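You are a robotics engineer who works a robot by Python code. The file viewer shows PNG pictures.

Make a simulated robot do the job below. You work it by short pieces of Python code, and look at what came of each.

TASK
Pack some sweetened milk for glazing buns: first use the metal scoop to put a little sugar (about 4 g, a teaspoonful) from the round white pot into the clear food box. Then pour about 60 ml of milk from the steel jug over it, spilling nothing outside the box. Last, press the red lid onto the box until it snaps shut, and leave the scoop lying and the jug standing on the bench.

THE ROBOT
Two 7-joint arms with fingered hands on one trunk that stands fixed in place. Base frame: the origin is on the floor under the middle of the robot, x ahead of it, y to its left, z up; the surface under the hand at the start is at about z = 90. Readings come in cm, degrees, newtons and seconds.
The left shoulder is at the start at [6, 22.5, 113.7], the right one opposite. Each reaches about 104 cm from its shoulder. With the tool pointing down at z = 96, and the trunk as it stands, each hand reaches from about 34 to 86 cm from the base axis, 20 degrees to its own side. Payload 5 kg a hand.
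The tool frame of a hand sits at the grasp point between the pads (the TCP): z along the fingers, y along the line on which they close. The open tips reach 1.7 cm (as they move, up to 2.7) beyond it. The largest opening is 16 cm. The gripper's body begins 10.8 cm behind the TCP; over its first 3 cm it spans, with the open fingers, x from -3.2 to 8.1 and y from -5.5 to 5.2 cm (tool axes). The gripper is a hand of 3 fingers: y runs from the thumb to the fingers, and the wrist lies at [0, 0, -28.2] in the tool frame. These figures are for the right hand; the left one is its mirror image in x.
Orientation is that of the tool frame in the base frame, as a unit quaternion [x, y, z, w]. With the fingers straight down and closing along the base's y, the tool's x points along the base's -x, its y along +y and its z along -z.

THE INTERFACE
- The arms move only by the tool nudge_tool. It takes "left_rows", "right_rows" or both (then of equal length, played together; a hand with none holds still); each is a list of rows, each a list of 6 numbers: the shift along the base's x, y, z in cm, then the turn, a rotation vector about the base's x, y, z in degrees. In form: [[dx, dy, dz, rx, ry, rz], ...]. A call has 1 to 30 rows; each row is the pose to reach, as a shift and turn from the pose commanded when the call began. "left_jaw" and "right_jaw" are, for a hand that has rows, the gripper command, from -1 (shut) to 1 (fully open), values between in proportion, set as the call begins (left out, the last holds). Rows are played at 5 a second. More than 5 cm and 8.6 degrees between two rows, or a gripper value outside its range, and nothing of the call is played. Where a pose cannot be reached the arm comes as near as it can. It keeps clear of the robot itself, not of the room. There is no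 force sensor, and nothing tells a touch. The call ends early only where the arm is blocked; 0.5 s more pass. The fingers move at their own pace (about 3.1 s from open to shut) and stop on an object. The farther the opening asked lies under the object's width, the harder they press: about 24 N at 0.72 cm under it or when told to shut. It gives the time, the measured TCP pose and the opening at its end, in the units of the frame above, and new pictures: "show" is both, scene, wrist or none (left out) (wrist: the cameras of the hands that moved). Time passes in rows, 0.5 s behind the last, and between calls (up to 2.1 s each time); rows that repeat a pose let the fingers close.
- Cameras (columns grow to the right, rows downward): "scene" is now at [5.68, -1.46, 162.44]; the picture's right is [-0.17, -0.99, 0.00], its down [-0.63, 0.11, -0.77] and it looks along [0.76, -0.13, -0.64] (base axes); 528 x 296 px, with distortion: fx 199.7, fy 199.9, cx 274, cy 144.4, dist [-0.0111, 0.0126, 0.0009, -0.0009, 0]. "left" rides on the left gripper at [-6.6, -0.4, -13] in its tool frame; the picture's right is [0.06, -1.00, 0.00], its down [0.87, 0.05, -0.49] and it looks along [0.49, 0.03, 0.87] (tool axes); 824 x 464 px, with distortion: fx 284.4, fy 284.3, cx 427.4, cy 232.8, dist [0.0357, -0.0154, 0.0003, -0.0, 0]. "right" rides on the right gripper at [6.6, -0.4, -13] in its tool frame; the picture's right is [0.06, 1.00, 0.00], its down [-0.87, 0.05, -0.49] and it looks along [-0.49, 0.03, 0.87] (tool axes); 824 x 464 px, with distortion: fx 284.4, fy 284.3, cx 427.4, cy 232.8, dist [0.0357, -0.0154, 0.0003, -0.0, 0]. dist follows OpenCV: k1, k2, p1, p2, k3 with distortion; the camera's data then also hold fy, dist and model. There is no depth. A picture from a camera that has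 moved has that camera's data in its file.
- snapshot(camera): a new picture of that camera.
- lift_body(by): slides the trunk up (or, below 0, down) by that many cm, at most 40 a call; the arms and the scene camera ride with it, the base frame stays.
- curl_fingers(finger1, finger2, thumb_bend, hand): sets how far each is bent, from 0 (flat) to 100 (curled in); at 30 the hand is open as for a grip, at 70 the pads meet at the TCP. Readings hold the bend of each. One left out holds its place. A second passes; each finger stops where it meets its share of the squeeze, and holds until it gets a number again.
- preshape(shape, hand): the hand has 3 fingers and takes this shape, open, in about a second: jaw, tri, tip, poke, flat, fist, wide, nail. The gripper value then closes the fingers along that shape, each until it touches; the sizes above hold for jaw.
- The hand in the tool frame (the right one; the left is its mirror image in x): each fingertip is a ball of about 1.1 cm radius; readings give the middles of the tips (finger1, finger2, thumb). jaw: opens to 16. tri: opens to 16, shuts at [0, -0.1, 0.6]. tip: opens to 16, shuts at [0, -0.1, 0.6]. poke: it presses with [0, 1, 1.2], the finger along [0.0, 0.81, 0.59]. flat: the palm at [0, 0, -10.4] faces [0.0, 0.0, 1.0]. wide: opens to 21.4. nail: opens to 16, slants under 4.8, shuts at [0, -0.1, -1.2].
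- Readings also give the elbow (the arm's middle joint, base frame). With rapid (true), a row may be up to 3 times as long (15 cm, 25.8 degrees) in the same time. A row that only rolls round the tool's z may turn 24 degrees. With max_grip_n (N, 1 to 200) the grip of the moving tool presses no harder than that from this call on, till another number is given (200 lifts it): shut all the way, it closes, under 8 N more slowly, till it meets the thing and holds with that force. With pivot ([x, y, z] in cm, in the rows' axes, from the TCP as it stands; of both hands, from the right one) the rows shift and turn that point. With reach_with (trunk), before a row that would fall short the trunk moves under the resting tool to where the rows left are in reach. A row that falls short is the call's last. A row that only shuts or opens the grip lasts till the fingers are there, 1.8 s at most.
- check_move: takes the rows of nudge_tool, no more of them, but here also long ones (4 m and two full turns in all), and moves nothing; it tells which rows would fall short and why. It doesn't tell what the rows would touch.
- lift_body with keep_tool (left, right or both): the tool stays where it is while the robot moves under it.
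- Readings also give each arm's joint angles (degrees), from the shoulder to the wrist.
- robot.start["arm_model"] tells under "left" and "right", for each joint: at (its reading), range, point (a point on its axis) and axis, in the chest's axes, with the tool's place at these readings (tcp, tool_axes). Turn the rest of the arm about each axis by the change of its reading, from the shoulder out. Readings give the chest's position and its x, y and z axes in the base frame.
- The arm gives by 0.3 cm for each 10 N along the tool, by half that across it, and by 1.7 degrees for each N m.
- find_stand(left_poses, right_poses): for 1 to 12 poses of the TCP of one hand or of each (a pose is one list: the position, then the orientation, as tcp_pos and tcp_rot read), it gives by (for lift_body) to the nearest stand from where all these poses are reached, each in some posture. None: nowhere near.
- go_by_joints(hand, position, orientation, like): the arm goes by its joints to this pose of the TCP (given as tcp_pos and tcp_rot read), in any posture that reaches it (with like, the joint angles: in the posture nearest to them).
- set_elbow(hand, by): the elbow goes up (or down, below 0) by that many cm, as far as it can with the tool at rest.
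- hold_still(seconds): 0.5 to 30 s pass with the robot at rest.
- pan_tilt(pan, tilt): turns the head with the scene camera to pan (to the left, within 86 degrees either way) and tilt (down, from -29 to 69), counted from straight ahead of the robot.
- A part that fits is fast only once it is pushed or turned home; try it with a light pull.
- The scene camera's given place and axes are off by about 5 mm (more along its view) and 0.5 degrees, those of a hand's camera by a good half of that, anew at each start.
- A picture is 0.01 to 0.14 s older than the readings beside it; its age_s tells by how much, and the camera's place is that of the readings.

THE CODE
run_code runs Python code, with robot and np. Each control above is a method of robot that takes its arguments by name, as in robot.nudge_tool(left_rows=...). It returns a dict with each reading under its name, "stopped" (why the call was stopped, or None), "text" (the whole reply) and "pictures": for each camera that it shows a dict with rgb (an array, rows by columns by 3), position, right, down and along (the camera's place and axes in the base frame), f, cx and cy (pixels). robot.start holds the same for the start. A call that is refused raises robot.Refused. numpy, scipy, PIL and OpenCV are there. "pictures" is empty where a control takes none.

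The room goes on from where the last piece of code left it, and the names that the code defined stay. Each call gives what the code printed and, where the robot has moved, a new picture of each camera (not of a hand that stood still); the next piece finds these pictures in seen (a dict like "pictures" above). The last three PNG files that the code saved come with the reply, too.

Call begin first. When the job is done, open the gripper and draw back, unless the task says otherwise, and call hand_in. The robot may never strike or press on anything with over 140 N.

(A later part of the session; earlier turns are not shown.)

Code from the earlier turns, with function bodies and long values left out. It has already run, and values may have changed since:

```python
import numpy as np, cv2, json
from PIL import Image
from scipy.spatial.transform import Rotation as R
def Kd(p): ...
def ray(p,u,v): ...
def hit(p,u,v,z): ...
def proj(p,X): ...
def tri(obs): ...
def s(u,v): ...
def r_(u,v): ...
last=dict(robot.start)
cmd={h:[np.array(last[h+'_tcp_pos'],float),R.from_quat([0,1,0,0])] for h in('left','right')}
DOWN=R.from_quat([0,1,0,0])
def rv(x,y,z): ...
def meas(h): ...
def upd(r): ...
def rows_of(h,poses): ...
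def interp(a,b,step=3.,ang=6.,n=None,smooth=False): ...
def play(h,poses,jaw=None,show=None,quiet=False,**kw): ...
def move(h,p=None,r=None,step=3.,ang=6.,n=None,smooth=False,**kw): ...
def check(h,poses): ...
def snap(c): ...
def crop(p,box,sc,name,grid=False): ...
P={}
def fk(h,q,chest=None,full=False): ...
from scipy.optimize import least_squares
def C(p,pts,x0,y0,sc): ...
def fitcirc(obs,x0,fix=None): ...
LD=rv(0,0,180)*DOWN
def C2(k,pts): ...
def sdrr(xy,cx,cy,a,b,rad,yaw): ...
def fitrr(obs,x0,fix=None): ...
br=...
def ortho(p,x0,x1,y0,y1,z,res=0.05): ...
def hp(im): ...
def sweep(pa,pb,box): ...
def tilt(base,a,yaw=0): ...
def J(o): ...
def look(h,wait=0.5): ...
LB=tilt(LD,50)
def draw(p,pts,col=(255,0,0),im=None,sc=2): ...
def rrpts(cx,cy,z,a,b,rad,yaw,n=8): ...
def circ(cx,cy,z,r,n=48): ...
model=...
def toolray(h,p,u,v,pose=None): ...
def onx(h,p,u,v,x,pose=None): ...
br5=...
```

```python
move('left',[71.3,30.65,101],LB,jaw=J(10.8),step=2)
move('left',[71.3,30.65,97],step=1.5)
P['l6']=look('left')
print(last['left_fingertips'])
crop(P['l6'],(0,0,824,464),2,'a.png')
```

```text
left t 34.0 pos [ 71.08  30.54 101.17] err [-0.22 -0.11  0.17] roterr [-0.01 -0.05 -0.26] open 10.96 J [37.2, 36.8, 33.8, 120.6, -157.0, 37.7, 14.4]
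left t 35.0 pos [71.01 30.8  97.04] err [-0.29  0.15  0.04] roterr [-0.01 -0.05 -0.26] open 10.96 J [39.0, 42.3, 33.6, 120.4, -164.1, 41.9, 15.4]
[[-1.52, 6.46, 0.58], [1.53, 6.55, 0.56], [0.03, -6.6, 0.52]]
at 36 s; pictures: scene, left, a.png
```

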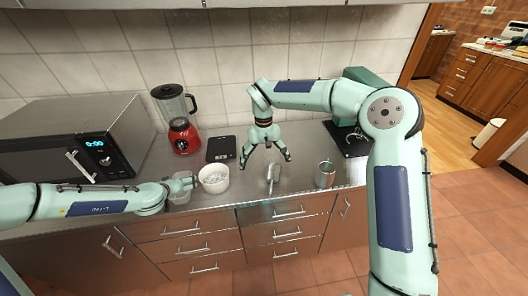

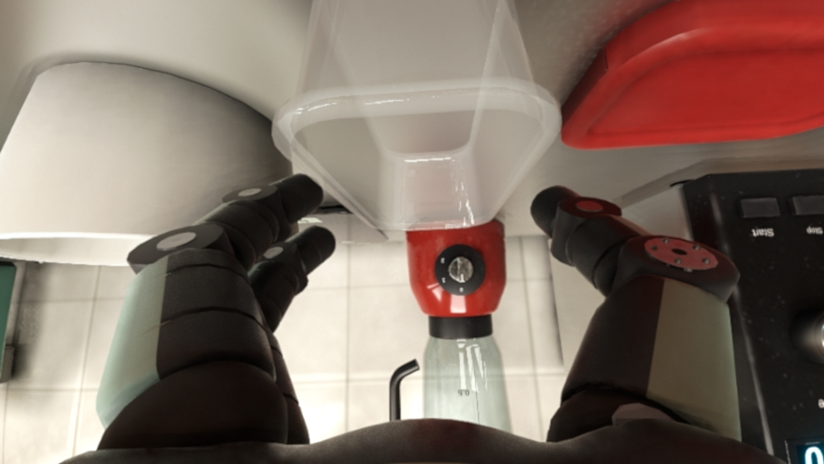

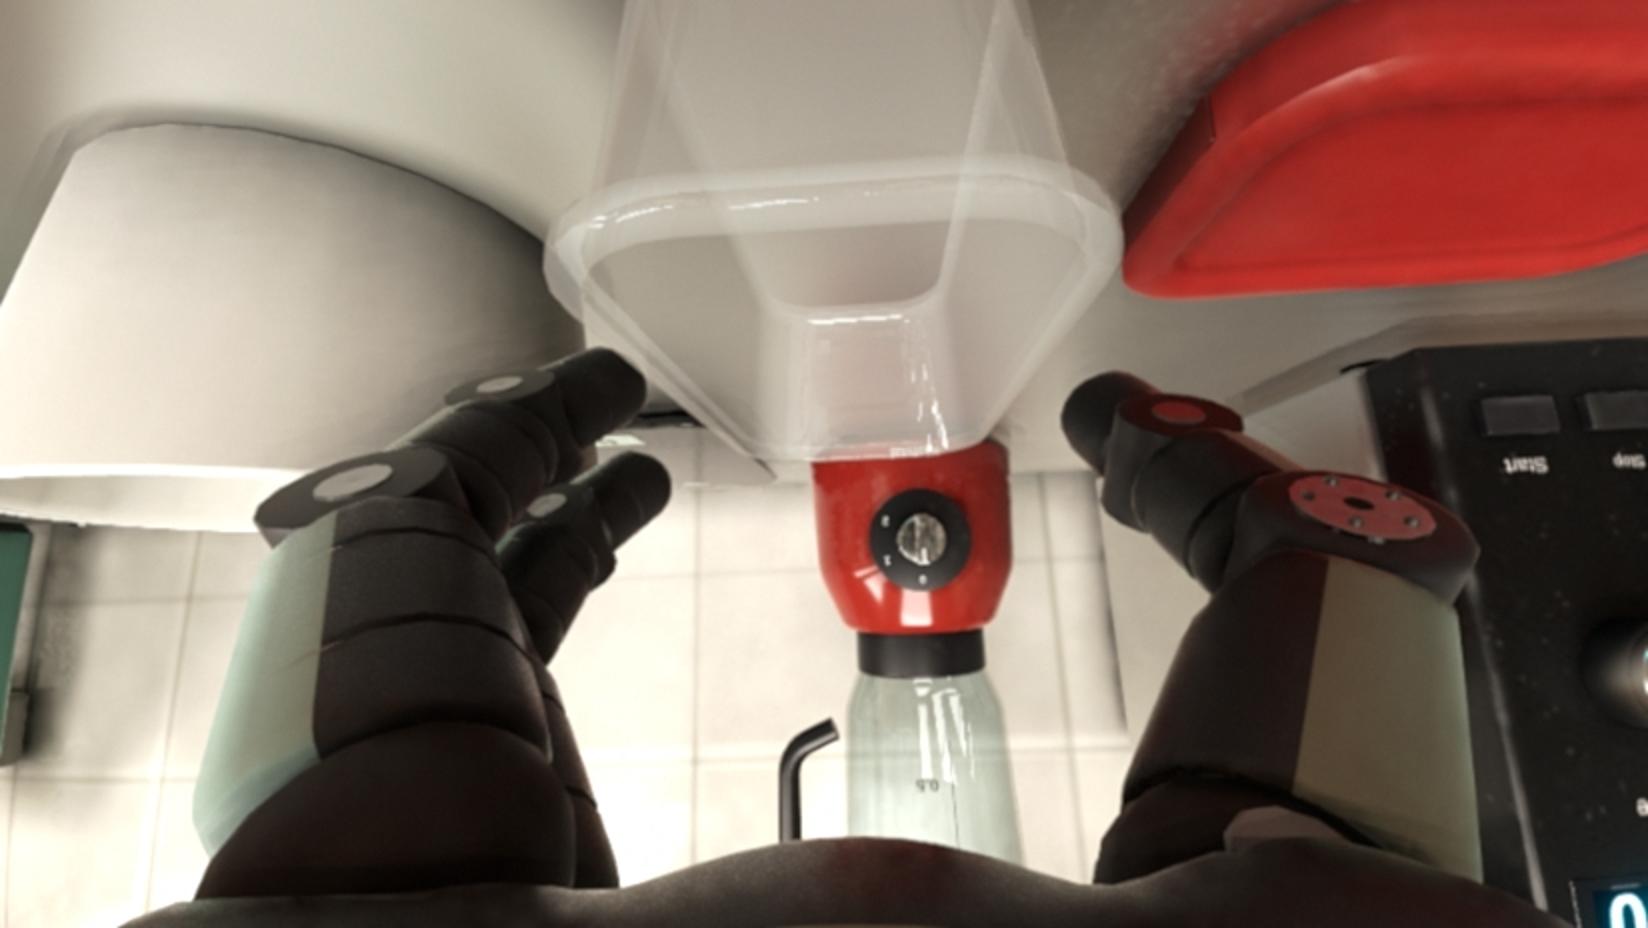

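```python
move('left',[71.3,30.45,94.1],step=1.0)
P['l7']=look('left')
def grip(h,jaw,N=None,n=8):
    kw={} if N is None else dict(max_grip_n=N)
    r=play(h,[tuple(cmd[h])]*n,jaw=jaw,**kw);print(last[h+'_fingertips'],last[h+'_bend']);return r
grip('left',-1,9)
P['l8']=look('left')
crop(P['l7'],(0,0,824,464),2,'a.png')
```

```text
left t 36.6 pos [71.12 30.42 94.16] err [-0.18 -0.03  0.06] roterr [ 0.04 -0.05 -0.36] open 10.95 J [49.2, 52.5, 46.2, 119.6, -163.8, 50.4, -0.7]
left t 39.9 pos [71.12 30.43 94.12] err [-0.18 -0.02  0.02] roterr [-0.01 -0.05 -0.26] open 7.69 J [49.2, 52.5, 46.2, 119.6, -163.9, 50.4, -0.5]
[[-1.53, 4.48, 0.61], [1.57, 4.88, 0.64], [-0.01, -5.23, 0.49]] [53.0, 51.0, 50.0]
at 40 s; pictures: scene, left, a.png
```

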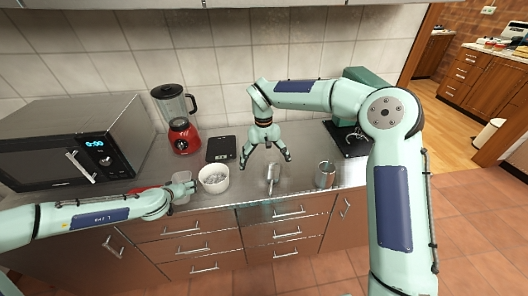

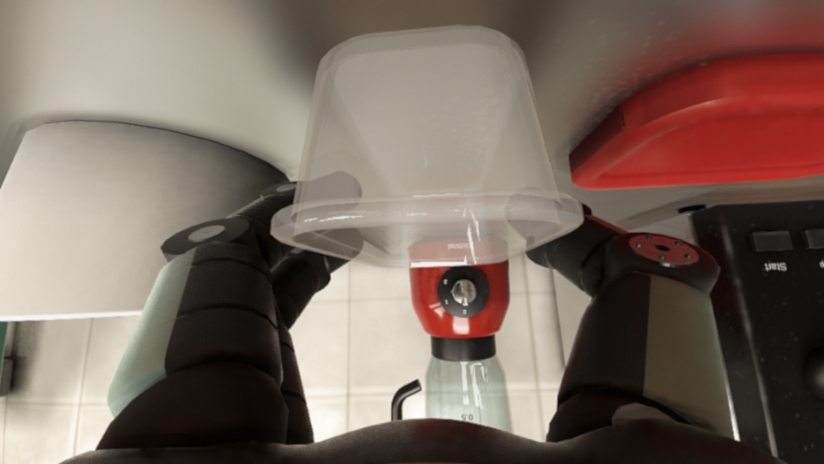

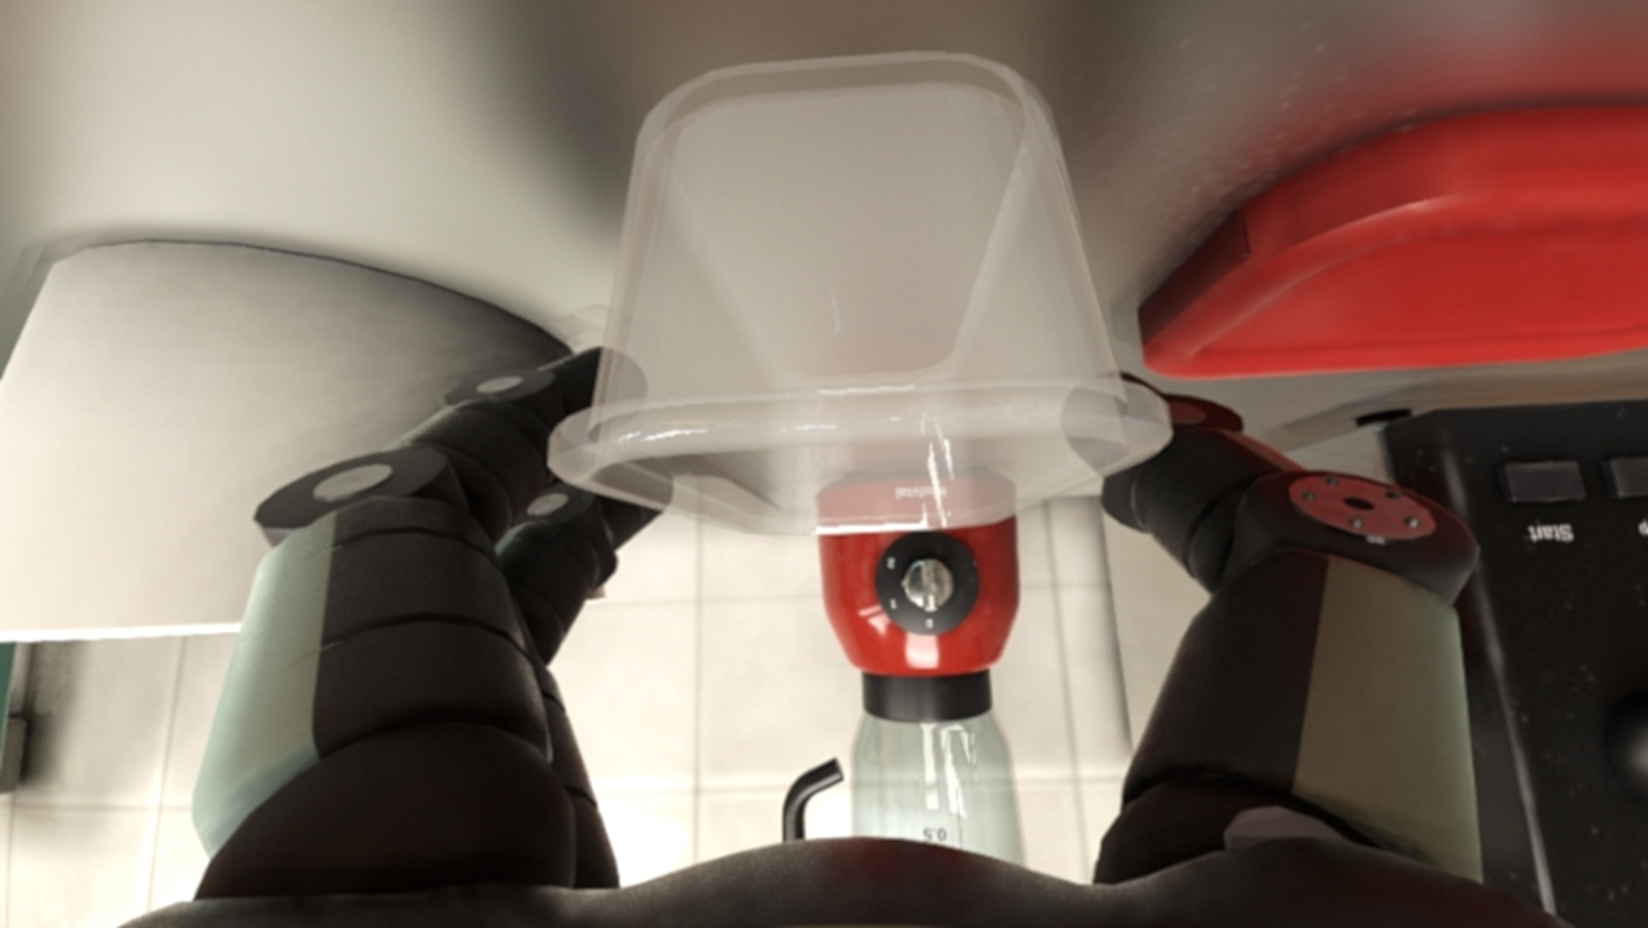

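```python
move('left',[71.3,30.45,106],step=1.5,smooth=True)
P['l9']=look('left')
move('left',[84,14,106],step=2,smooth=True)
move('left',[101.5,13.3,99],step=2,smooth=True) if False else None
move('left',[97,13.3,104],step=2,smooth=True)
move('left',[101.5,13.3,98.5],step=1.5,smooth=True)
P['l10']=look('left');P['r10']=snap('right')
crop(P['l9'],(0,0,824,464),1,'a.png');crop(P['r10'],(412,150,824,464),4,'b.png')
```

```text
left t 43.3 pos [ 71.29  30.56 106.18] err [-0.01  0.11  0.18] roterr [ 0.1  -0.05 -0.21] open 7.69 J [47.2, 36.4, 50.3, 120.0, -141.6, 40.7, -5.0]
left t 47.7 pos [ 83.93  13.89 106.  ] err [-0.07 -0.11  0.  ] roterr [ 0.1  -0.05 -0.21] open 7.69 J [18.6, 53.9, 43.0, 94.3, -132.5, 52.9, -17.9]
left t 50.2 pos [ 96.99  13.17 104.12] err [-0.01 -0.13  0.12] roterr [-0.01 -0.05 -0.26] open 7.68 J [9.9, 70.3, 42.4, 57.4, -115.8, 46.6, -44.4]
left t 52.2 pos [101.37  13.27  98.49] err [-0.13 -0.03 -0.01] roterr [ 0.1  -0.05 -0.21] open 7.68 J [5.3, 83.0, 43.9, 34.4, -107.4, 42.1, -59.6]
at 53 s; pictures: scene, left, a.png, b.png
```

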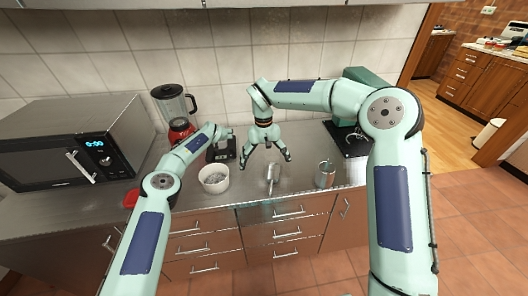

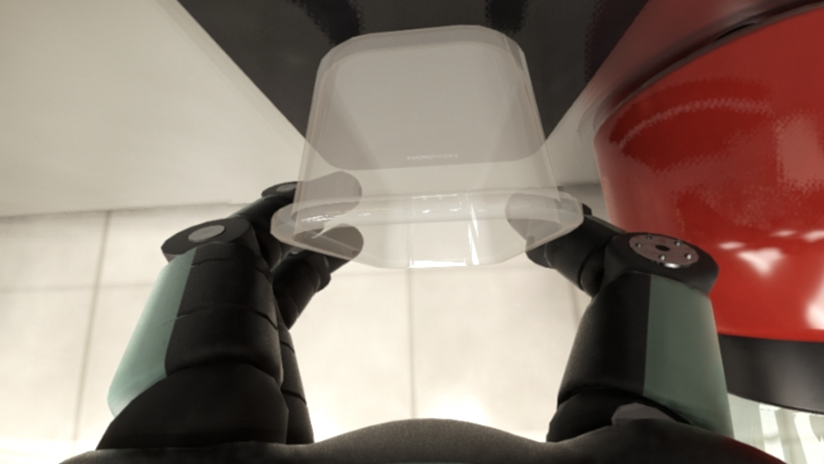

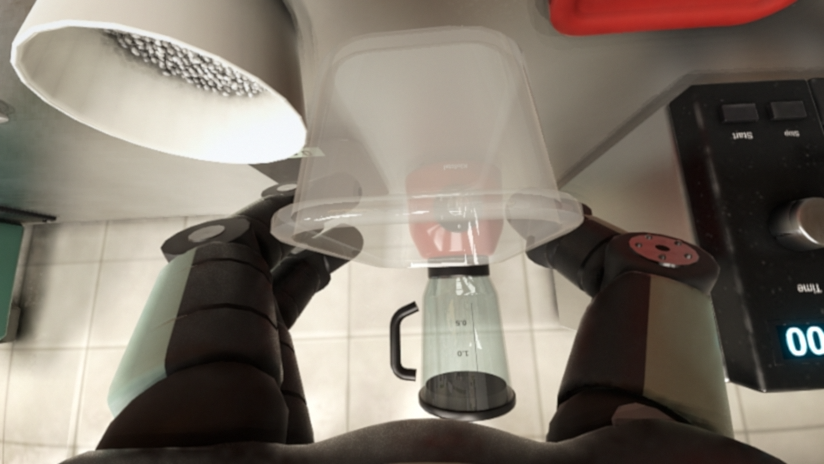

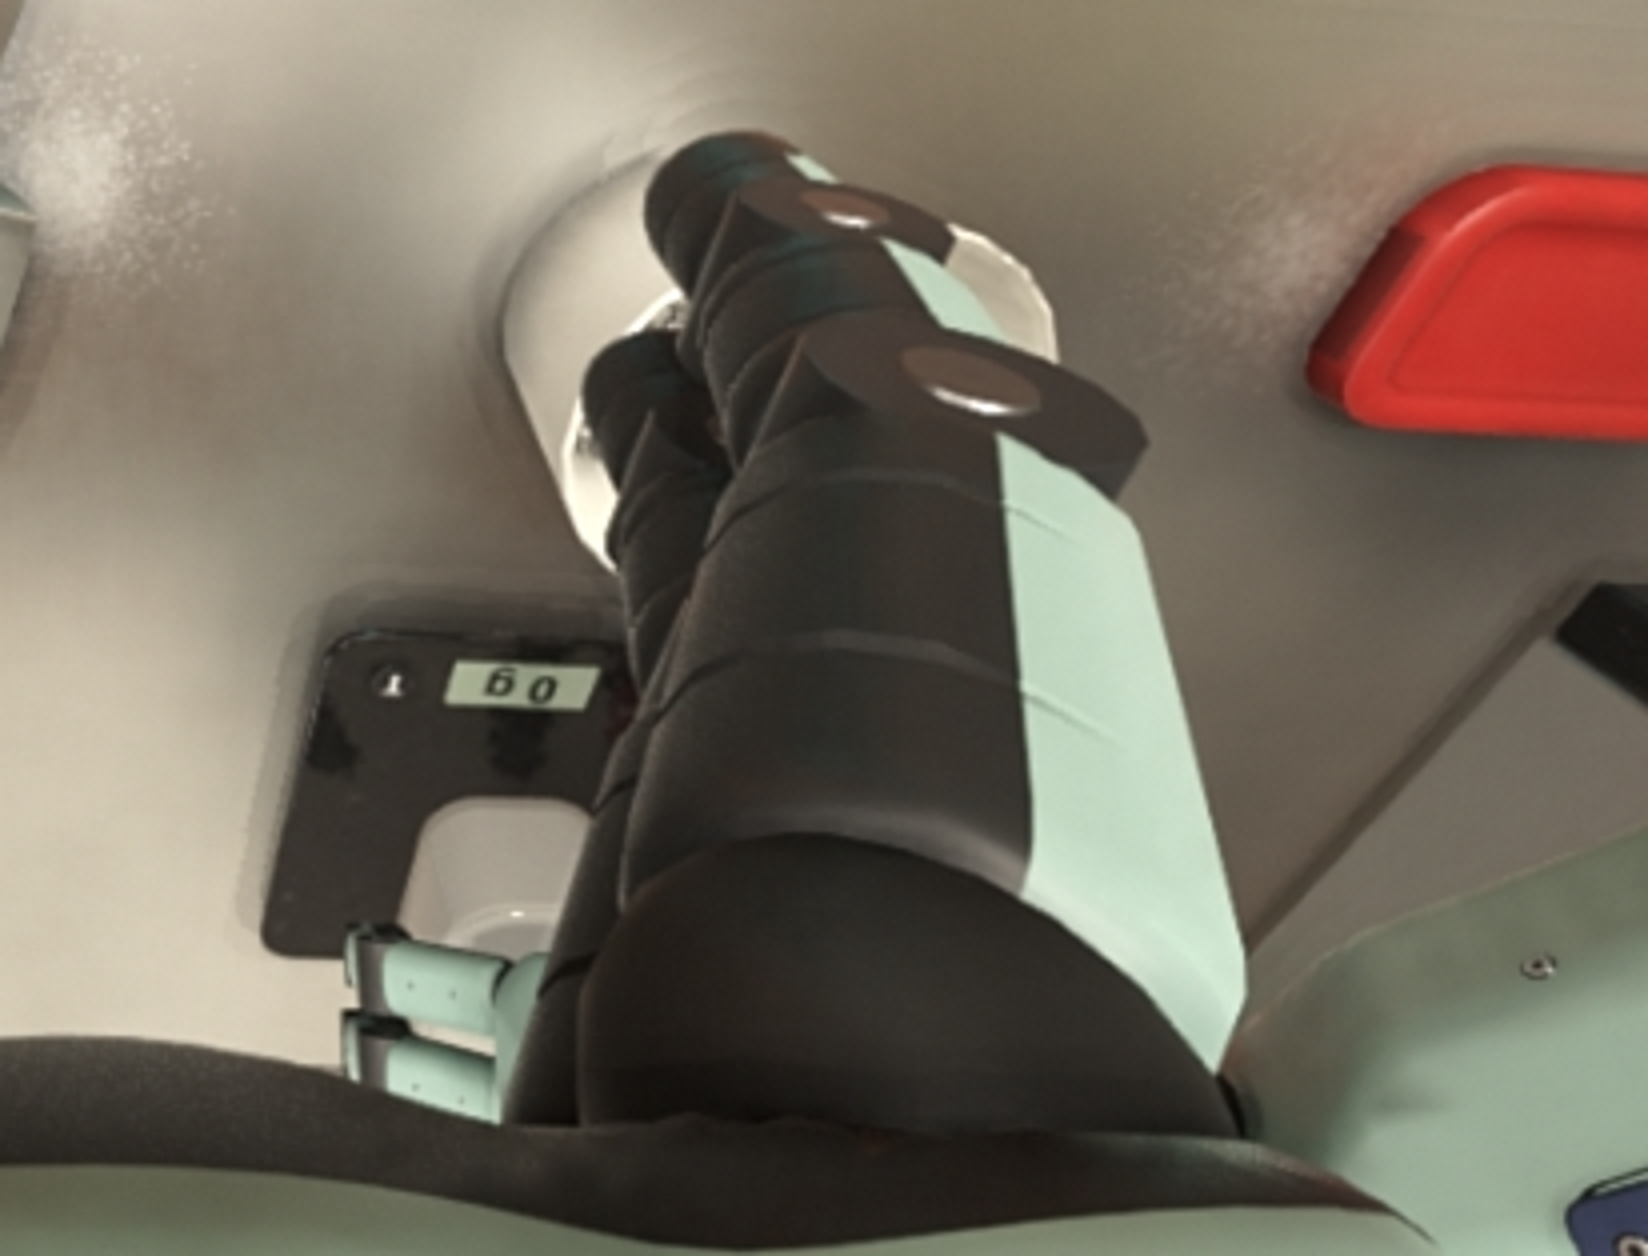

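```python
def disp(p,z=91.2,res=0.04): return ortho(p,88.3,93.7,8.5,18.3,z,res)
def strip(ims,name,cols=4):
    h=max(i.shape[0] for i in ims);w=max(i.shape[1] for i in ims);rows=(len(ims)+cols-1)//cols
    o=np.zeros((rows*(h+4),min(cols,len(ims))*(w+4),3),np.uint8)
    for k,i in enumerate(ims): o[(k//cols)*(h+4):(k//cols)*(h+4)+i.shape[0],(k%cols)*(w+4):(k%cols)*(w+4)+i.shape[1]]=i
    Image.fromarray(o).save(name)
ims=[]
for z in (96.3,95.9,95.6):
    move('left',[101.5,13.3,z],step=0.6);ims.append(disp(look('right')))
strip(ims,'a.png')
```

```text
left t 54.0 pos [101.33  13.3   96.24] err [-0.17  0.   -0.06] roterr [ 0.1  -0.05 -0.21] open 7.68 J [5.5, 84.7, 43.0, 33.7, -107.8, 40.3, -58.0]
left t 54.9 pos [101.35  13.3   95.92] err [-0.15  0.    0.02] roterr [ 0.05 -0.16 -0.1 ] open 7.68 J [5.5, 85.1, 43.0, 33.3, -107.6, 39.9, -58.0]
left t 55.8 pos [101.33  13.32  95.88] err [-0.17  0.02  0.28] roterr [-0.16 -0.05 -0.2 ] open 7.65 J [5.6, 85.2, 43.1, 33.1, -107.5, 39.8, -58.1]
at 56 s; pictures: scene, left, a.png
```

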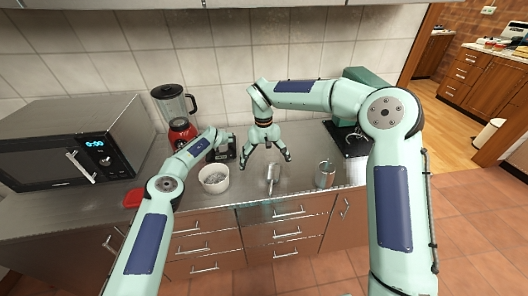

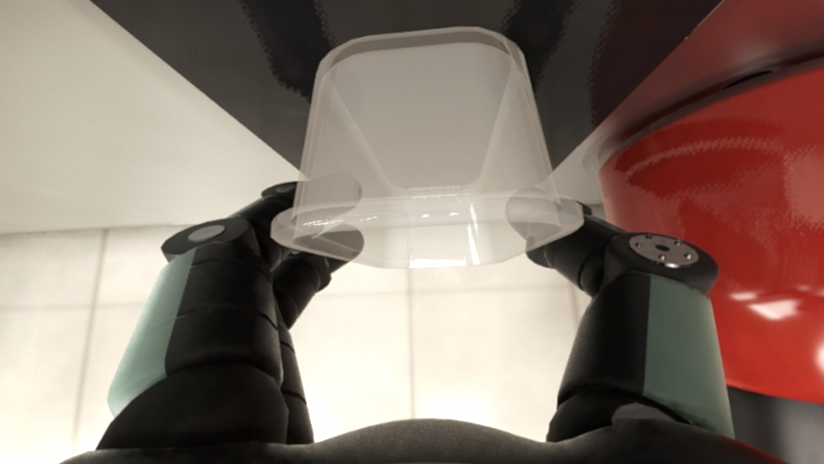

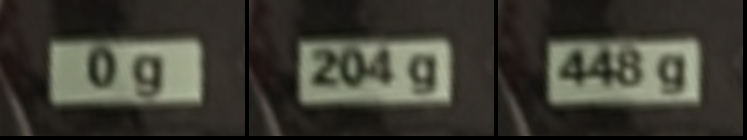

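```python
move('left',[101.5,13.3,95.95],step=0.6)
grip('left',J(11),n=6)
ims=[disp(look('right',1.0)) for i in range(3)]
strip(ims,'a.png')
```

```text
left t 57.7 pos [101.42  13.36  96.02] err [-0.08  0.06  0.07] roterr [-0.01  0.05 -0.26] open 7.63 J [5.4, 85.0, 42.9, 33.2, -107.3, 40.0, -58.3]
left t 60.3 pos [101.41  13.37  96.04] err [-0.09  0.07  0.09] roterr [-0.01  0.05 -0.26] open 11.03 J [5.5, 85.0, 42.9, 33.2, -107.4, 40.0, -58.2]
[[-1.55, 6.61, 0.66], [1.49, 6.46, 0.72], [-0.01, -6.7, 0.52]] [42.0, 43.0, 43.0]
at 63 s; pictures: scene, left, a.png
```

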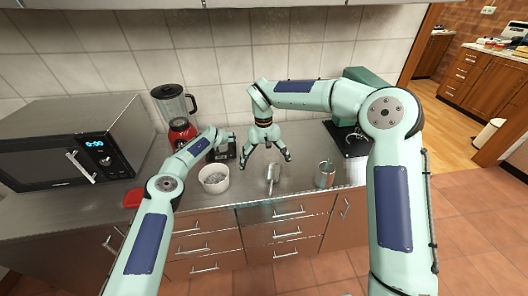

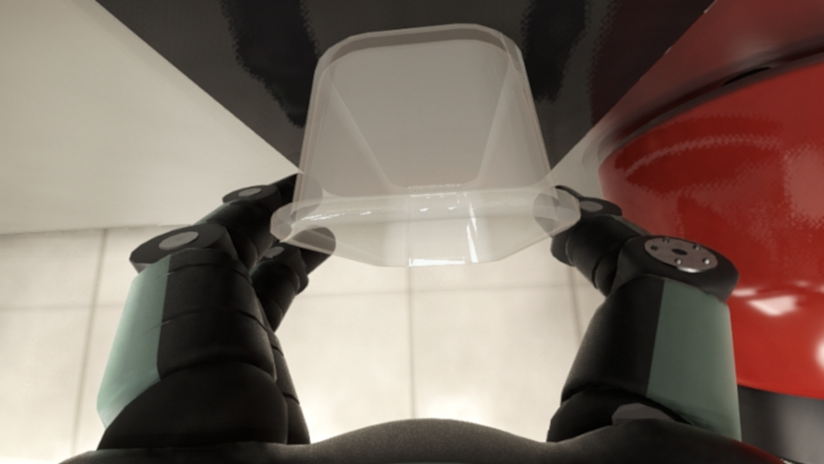

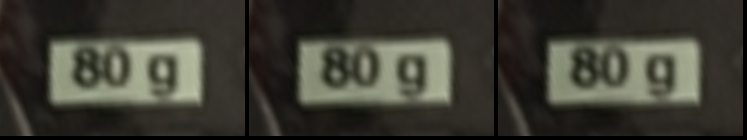

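```python
def box_to_home(N=9):
    grip('left',-1,N)
    move('left',[101.5,13.3,99],step=1.0,smooth=True,quiet=True)
    move('left',[97,13.3,105],step=1.5,smooth=True,quiet=True)
    move('left',[84,14,106.5],step=2,smooth=True,quiet=True)
    move('left',[71.3,30.7,106],step=2,smooth=True,quiet=True)
    move('left',[71.3,30.7,96],step=1.5,smooth=True)
    move('left',[71.3,30.7,94.15],step=0.6)
box_to_home()
P['l11']=look('left')
grip('left',J(10.8),n=6)
move('left',[69,30.7,103],step=1.5)
move('right',[55,-32,118],DOWN,quiet=True)
move('left',[62,20,112],LD,jaw=1)
```

```text
left t 66.5 pos [101.42  13.37  96.02] err [-0.08  0.07  0.07] roterr [-0.01  0.05 -0.26] open 7.62 J [5.4, 85.0, 42.9, 33.2, -107.4, 40.0, -58.3]
[[-1.54, 4.52, 0.6], [1.47, 4.91, 0.64], [-0.02, -5.2, 0.48]] [53.0, 51.0, 50.0]
left t 78.8 pos [71.22 30.74 96.03] err [-0.08  0.04  0.03] roterr [ 0.1  -0.05 -0.21] open 7.61 J [48.7, 49.7, 46.3, 119.8, -161.2, 48.5, -0.1]
left t 79.9 pos [71.07 30.77 94.14] err [-0.23  0.07 -0.01] roterr [ 0.05  0.1  -0.1 ] open 7.61 J [49.1, 52.1, 45.5, 119.4, -164.2, 49.5, 0.4]
left t 83.0 pos [71.2  30.89 94.29] err [-0.1   0.19  0.14] roterr [ 0.1  -0.05 -0.21] open 10.78 J [49.1, 52.0, 45.5, 119.5, -164.1, 49.5, 0.4]
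[[-1.54, 6.4, 0.68], [1.47, 6.4, 0.65], [-0.03, -6.62, 0.5]] [43.0, 43.0, 43.0]
left t 84.9 pos [ 68.93  30.76 103.07] err [-0.07  0.06  0.07] roterr [ 0.1  -0.05 -0.21] open 10.78 J [50.3, 38.6, 50.2, 124.6, -151.2, 44.0, 0.2]
left t 89.6 pos [ 62.11  19.97 111.9 ] err [ 0.11 -0.03 -0.1 ] roterr [-0.11 -0.   -0.11] open 15.88 J [19.3, 37.9, 44.4, 88.4, -72.9, 91.4, -80.5]
at 90 s; pictures: scene, right, left
```

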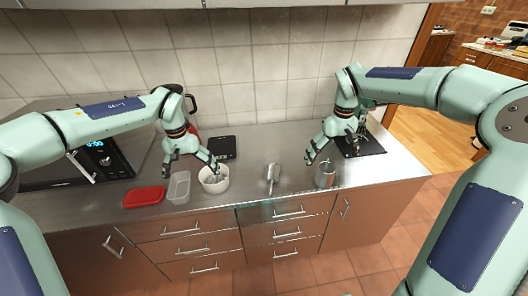

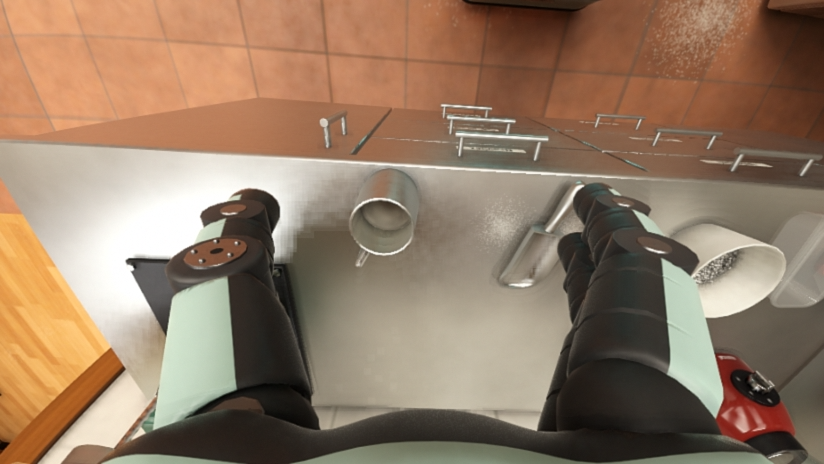

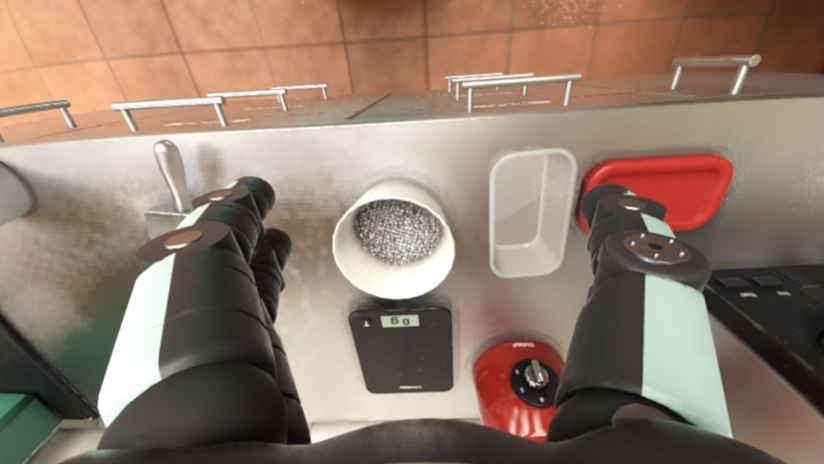

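```python
move('right',[45,-42,118],DOWN,quiet=True)
def LY(yaw,a=0): return rv(0,0,yaw)*rv(0,-a,0)*LD
move('left',[62,0,110],LY(-30),quiet=True)
move('left',[66,-10,100],LY(-13));P['s1']=look('left')
move('left',[70,-6,104],LY(-13),quiet=True)
check('left',[(np.array([73,-4,97.]),LY(-75,25))])
move('left',[72,-5,104],LY(-75,25));
move('left',[72,-5,97.5],LY(-75,25));P['s2']=look('left')
crop(P['s1'],(250,40,610,400),4,'a.png');crop(P['s2'],(150,50,700,350),3,'b.png')
```

```text
left t 94.5 pos [ 65.87 -10.03 100.09] err [-0.13 -0.03  0.09] roterr [ 0.1  -0.13 -0.1 ] open 15.88 J [-11.6, 69.4, 38.7, 62.2, -82.4, 92.3, -75.2]
every row is in reach
left fingertips at the last pose, as now bent (base frame): [[63.8, -5.3, 95.9], [64.6, -7.9, 97.1], [81.9, -1.9, 96.6]]
left t 99.0 pos [ 71.72  -4.99 103.95] err [-0.28  0.01 -0.05] roterr [ 0.22 -0.06 -0.  ] open 15.88 J [11.1, 65.9, 56.3, 72.3, -76.8, 72.7, -138.5]
left t 100.1 pos [72.02 -5.08 97.34] err [ 0.02 -0.08 -0.16] roterr [0.18 0.11 0.05] open 15.88 J [13.1, 70.8, 54.8, 74.1, -79.5, 67.1, -135.7]
at 101 s; pictures: scene, right, left, a.png, b.png
```

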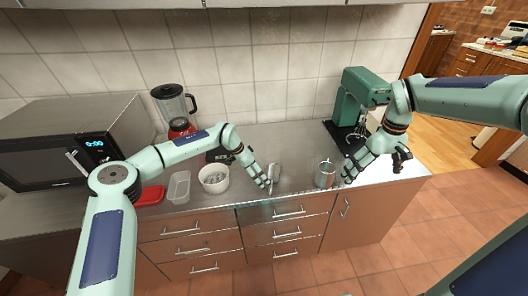

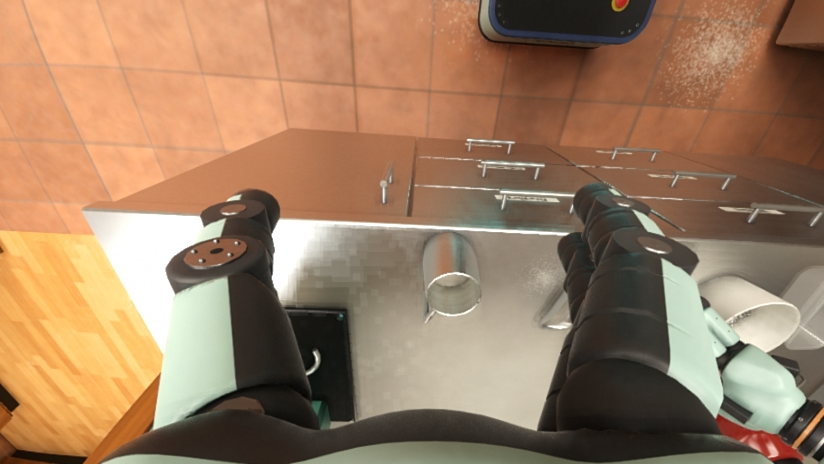

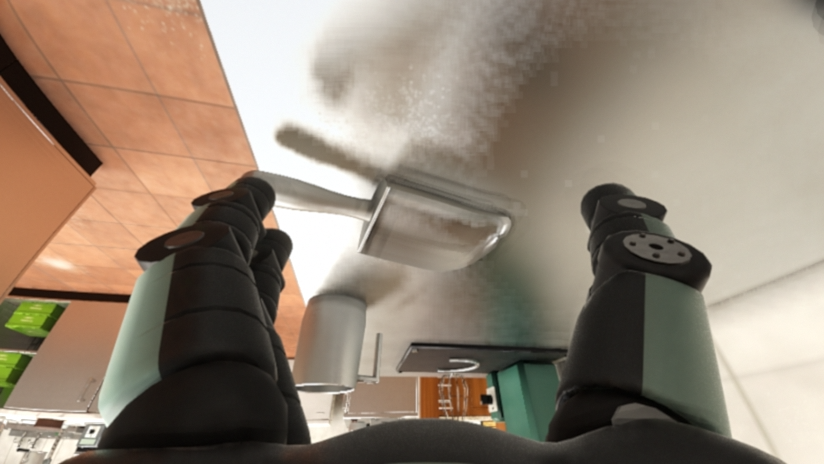

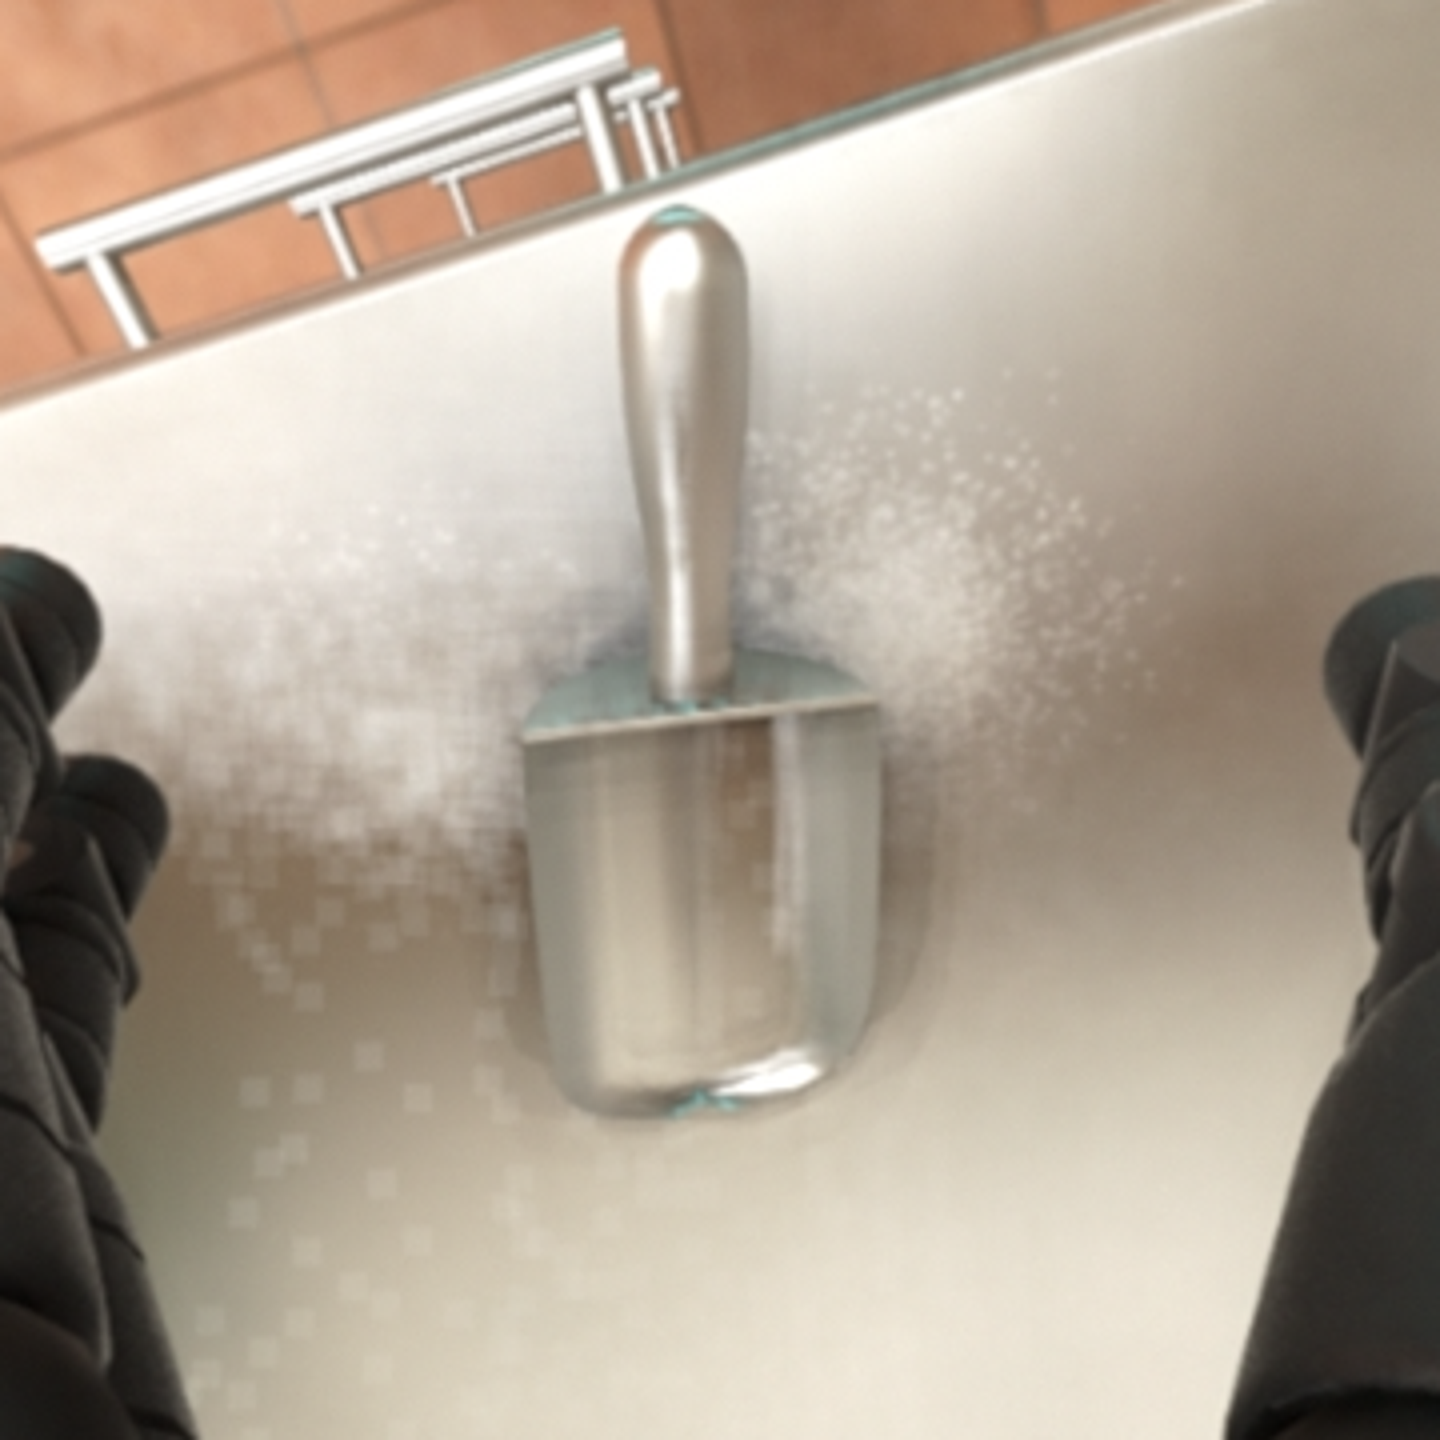

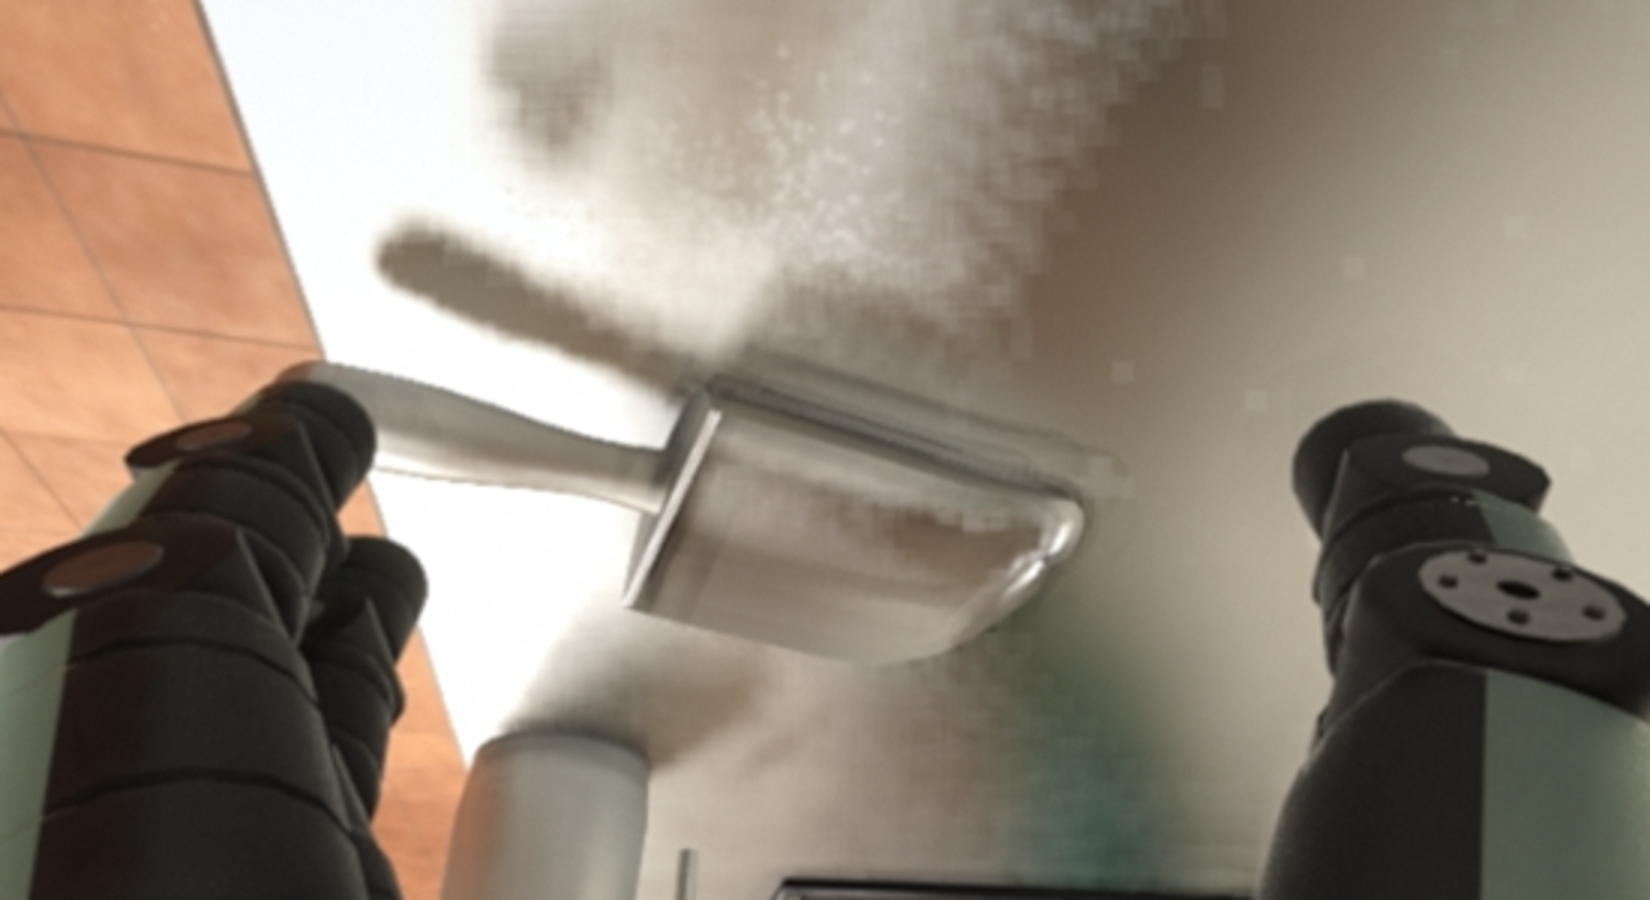

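```python
def A(u,v): return C(P['s1'],[(u,v)],250,40,4)
def B(u,v): return C(P['s2'],[(u,v)],150,50,3)
bl=tri(A(523,741)+B(627,604)+C2('l3',[(104,217)])+C2('l4',[(8,283)]));print('backL(right side)',bl)
brr=tri(A(878,703)+B(717,412)+C2('l3',[(304,243)])+C2('l4',[(165,285)])+C2('l2',[(107,338)]));print('backR',brr)
tp=tri(A(705,1112)+B(1052,560)+C2('l3',[(328,465)])+C2('l4',[(250,424)])+C2('l2',[(160,515)]));print('tip',tp)
nk=tri(A(692,680)+B(660,480)+C2('l3',[(225,215)])+C2('l4',[(100,262)]));print('neck',nk)
he=tri(A(683,275)+B(325,412)+[(seen['left'],0,0)][:0]+C2('l3',[(148,5)]));print('hend',he)
print(np.linalg.norm(bl[0]-brr[0]))
# handle axis from silhouettes
def axisfit(obs,x0):
    rs=[(np.array(p['position']),ray(p,u,v)) for p,u,v in obs]
    def f(x):
        a=np.array([62,x[0],x[1]]);b=np.array([69,x[2],x[3]]);d=(b-a)/np.linalg.norm(b-a)
        return [(a-o)@np.cross(r,d)/np.linalg.norm(np.cross(r,d)) for o,r in rs]
    s_=least_squares(f,x0);return s_.x,s_.fun
print(axisfit(A(683,280)+A(687,420)+A(692,650)+B(400,424)+B(520,452)+B(620,474)+C2('l3',[(170,60),(197,150)]),[-9.5,92,-11,92]))
for v,(a,b) in {280:(618,749),420:(627,749),520:(643,741),650:(650,735)}.items(): print(hit(*A((a+b)/2,v)[0],92.2),np.linalg.norm(hit(*A(a,v)[0],92.2)-hit(*A(b,v)[0],92.2)))
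print(hit(*A(680,205)[0],92.4))
```

```text
backL(right side) (array([ 68.24, -14.39,  93.72]), [array([ 0.2, -1.1]), array([-0.5, -2. ]), array([-0.2,  2. ]), array([-1.7,  0.6])])
backR (array([69.89, -7.8 , 92.36]), [array([-1.3, -3.1]), array([-2.1, -4.6]), array([0.5, 1.1]), array([2.4, 0.3]), array([-5.1,  3.5])])
tip (array([ 81.59, -14.83,  90.38]), [array([ 0.1, -2.6]), array([ 0. , -1.5]), array([-1.7,  0.5]), array([ 1.9, -0.1]), array([-2.9,  2. ])])
neck (array([ 68.73, -11.26,  91.75]), [array([-0.4, -1.8]), array([-1.6, -2.9]), array([0.5, 2.8]), array([-1.5,  1.4])])
hend (array([61.54, -9.18, 92.72]), [array([-0.6,  0.4]), array([-3.5, -2.7]), array([-0.7,  3. ])])
6.924522106996173
(array([ -9.26,  92.56, -11.27,  92.15]), array([-0.01, -0.  , -0.01, -0.11, -0.07, -0.01,  0.13,  0.09]))
[61.65 -9.18 92.2 ] 2.1888901548554003
[63.84 -9.78 92.2 ] 2.163658458381822
[ 65.59 -10.24  92.2 ] 1.81703287248836
[ 68.08 -11.    92.2 ] 1.6737699945380031
[60.56 -8.89 92.4 ]
at 101 s; pictures: none, as the robot has not moved
```

```python
def corr(p,x):
    Rc=np.array([p['right'],p['down'],p['along']]).T
    q=dict(p);q['position']=np.array(p['position'])+Rc@x[:3];R2=Rc@R.from_rotvec(np.radians(x[3:6])).as_matrix()
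    q['right'],q['down'],q['along']=R2.T;return q
tracks=[A(523,741)+B(627,604)+C2('l3',[(104,217)])+C2('l4',[(8,283)]),
A(878,703)+B(717,412)+C2('l3',[(304,243)])+C2('l4',[(165,285)])+C2('l2',[(107,338)]),
A(705,1112)+B(1052,560)+C2('l3',[(328,465)])+C2('l4',[(250,424)])+C2('l2',[(160,515)]),
C2('l3',[(783,559)])+C2('l2',[(577,597)])+C2('l4',[(650,484)]),
C2('l3',[(884,587)])+C2('l2',[(672,621)])+C2('l4',[(733,501)]),
C2('l1',[(775,690)])+C2('l2',[(921,664)])+C2('l4',[(942,528)])+C2('l5',[(905,406)])+C2('l7',[(920,492)]),
C2('l1',[(756,818)])+C2('l2',[(937,790)])+C2('l4',[(956,627)])+C2('l5',[(911,507)])+C2('l6',[(922,580)])+C2('l7',[(929,623)]),
C2('l4',[(1367,414)])+C2('l5',[(1343,356)])+C2('l6',[(1519,415)])+C2('l7',[(1543,481)]),
C2('l4',[(1442,410)])+C2('l5',[(1421,351)])+C2('l2',[(1478,497)]),
C2('l3',[(852,752)])+C2('l2',[(680,766)])+C2('l4',[(739,596)]),
]
def ba(tracks):
    X0=np.array([tri(t)[0] for t in tracks])
    def f(x):
        X=x[6:].reshape(-1,3);o=[]
        for t,Xi in zip(tracks,X):
            for p,u,v in t: o+=list(proj(corr(p,x[:6]),Xi)[0]-[u,v])
        return np.r_[o,x[:3]/0.25,x[3:6]/0.3]
    s_=least_squares(f,np.r_[np.zeros(6),X0.ravel()],loss='soft_l1')
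    cov=np.linalg.inv(s_.jac.T@s_.jac)
    print('rms0',np.std(f(np.r_[np.zeros(6),X0.ravel()])),'rms',np.std(s_.fun),'sd',np.sqrt(np.diag(cov))[:6]);return s_.x[:6],s_.x[6:].reshape(-1,3),s_.fun
xl,X,fun=ba(tracks);print(xl);print(X);print(fun.round(1))
```

```text
rms0 1.2766731348726632 rms 1.0168870220814894 sd [0.1  0.14 0.17 0.22 0.17 0.13]
[-0.08  0.08 -0.33 -0.04  0.01 -0.36]
[[ 68.21 -14.47  94.09]
 [ 69.86  -7.83  92.84]
 [ 81.7  -14.91  90.62]
 [ 89.56  10.33  91.29]
 [ 91.93  16.52  91.58]
 [ 96.65  34.    92.2 ]
 [ 96.97  34.03 101.21]
 [ 82.19  59.14  94.93]
 [ 81.87  63.31  95.06]
 [109.05  13.38  91.14]]
[ 0.2 -0.4  0.3  0.4  0.3  0.3 -0.5 -0.3 -0.5 -1.4 -0.8 -0.1  0.5  0.2
  3.2  0.4 -5.6  2.  -0.2 -2.   1.   0.4 -0.3 -0.2  3.9 -0.8 -1.4  0.5
  0.4  0.3 -0.1  0.4 -0.4 -1.2  0.4  0.3 -0.1  0.4 -0.3 -1.2 -0.  -0.2
 -0.4  0.8  0.1 -0.4 -0.1 -0.7  0.3  0.4  0.4 -0.8 -0.8  1.   0.1 -0.2
  0.   0.1  0.  -0.7  0.2  0.9  0.2  0.3 -0.2 -0.2 -0.8 -0.7  0.8  0.5
  0.3 -0.6  0.3  0.4 -0.6  0.5  0.1  0.1 -0.2  0.3  0.1 -0.8 -0.3  0.3
 -1.3 -0.1  0.  -1.2]
at 101 s; pictures: none, as the robot has not moved
```

```python
for k in list(P):
    if k[0]=='l' or k in('s1','s2'): P[k]=corr(P[k],xl)
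def look(h,wait=0.5):
    if wait: upd(robot.hold_still(seconds=wait))
    p=snap(h);return corr(p,xl) if h=='left' else (corr(p,xr) if h=='right' else p)
xr=np.zeros(6)
ax,e=axisfit(A(683,280)+A(687,420)+A(692,650)+B(400,424)+B(520,452)+B(620,474)+C2('l3',[(170,60),(197,150)]),[-9.5,92,-11,92]);print(ax,e)
Hc=np.array([64.1,np.interp(64.1,[62,69],[ax[0],ax[2]]),np.interp(64.1,[62,69],[ax[1],ax[3]])]);print(Hc)
GS=rv(0,0,-14.5)*rv(-10,0,0)*LD
zt=GS.apply([0,0,1]);print(zt)
move('left',[68,-6,105],LY(-40),quiet=True)
move('left',Hc-zt*5,GS,jaw=J(5.5))
P['s3']=look('left',1.5);print(last['left_fingertips'])
im=draw(P['s3'],np.array([[62,ax[0],ax[1]],[69,ax[2],ax[3]],Hc,X[0],X[1],X[2]]),(255,0,0));Image.fromarray(im).save('a.png')
```

```text
[ -9.4   92.85 -11.38  92.28] [-0.    0.01  0.    0.01  0.01  0.04  0.01 -0.08]
[ 64.1  -10.    92.68]
[-0.04 -0.17 -0.98]
left t 104.3 pos [64.28 -9.08 97.67] err [-0.04  0.08  0.07] roterr [ 0.19  0.2  -0.06] open 8.63 J [-1.5, 68.3, 45.0, 72.4, -77.9, 81.9, -72.3]
[[-1.49, 3.76, 0.65], [1.56, 3.74, 0.57], [0.04, -4.0, 0.51]]
at 106 s; pictures: scene, left, a.png
```

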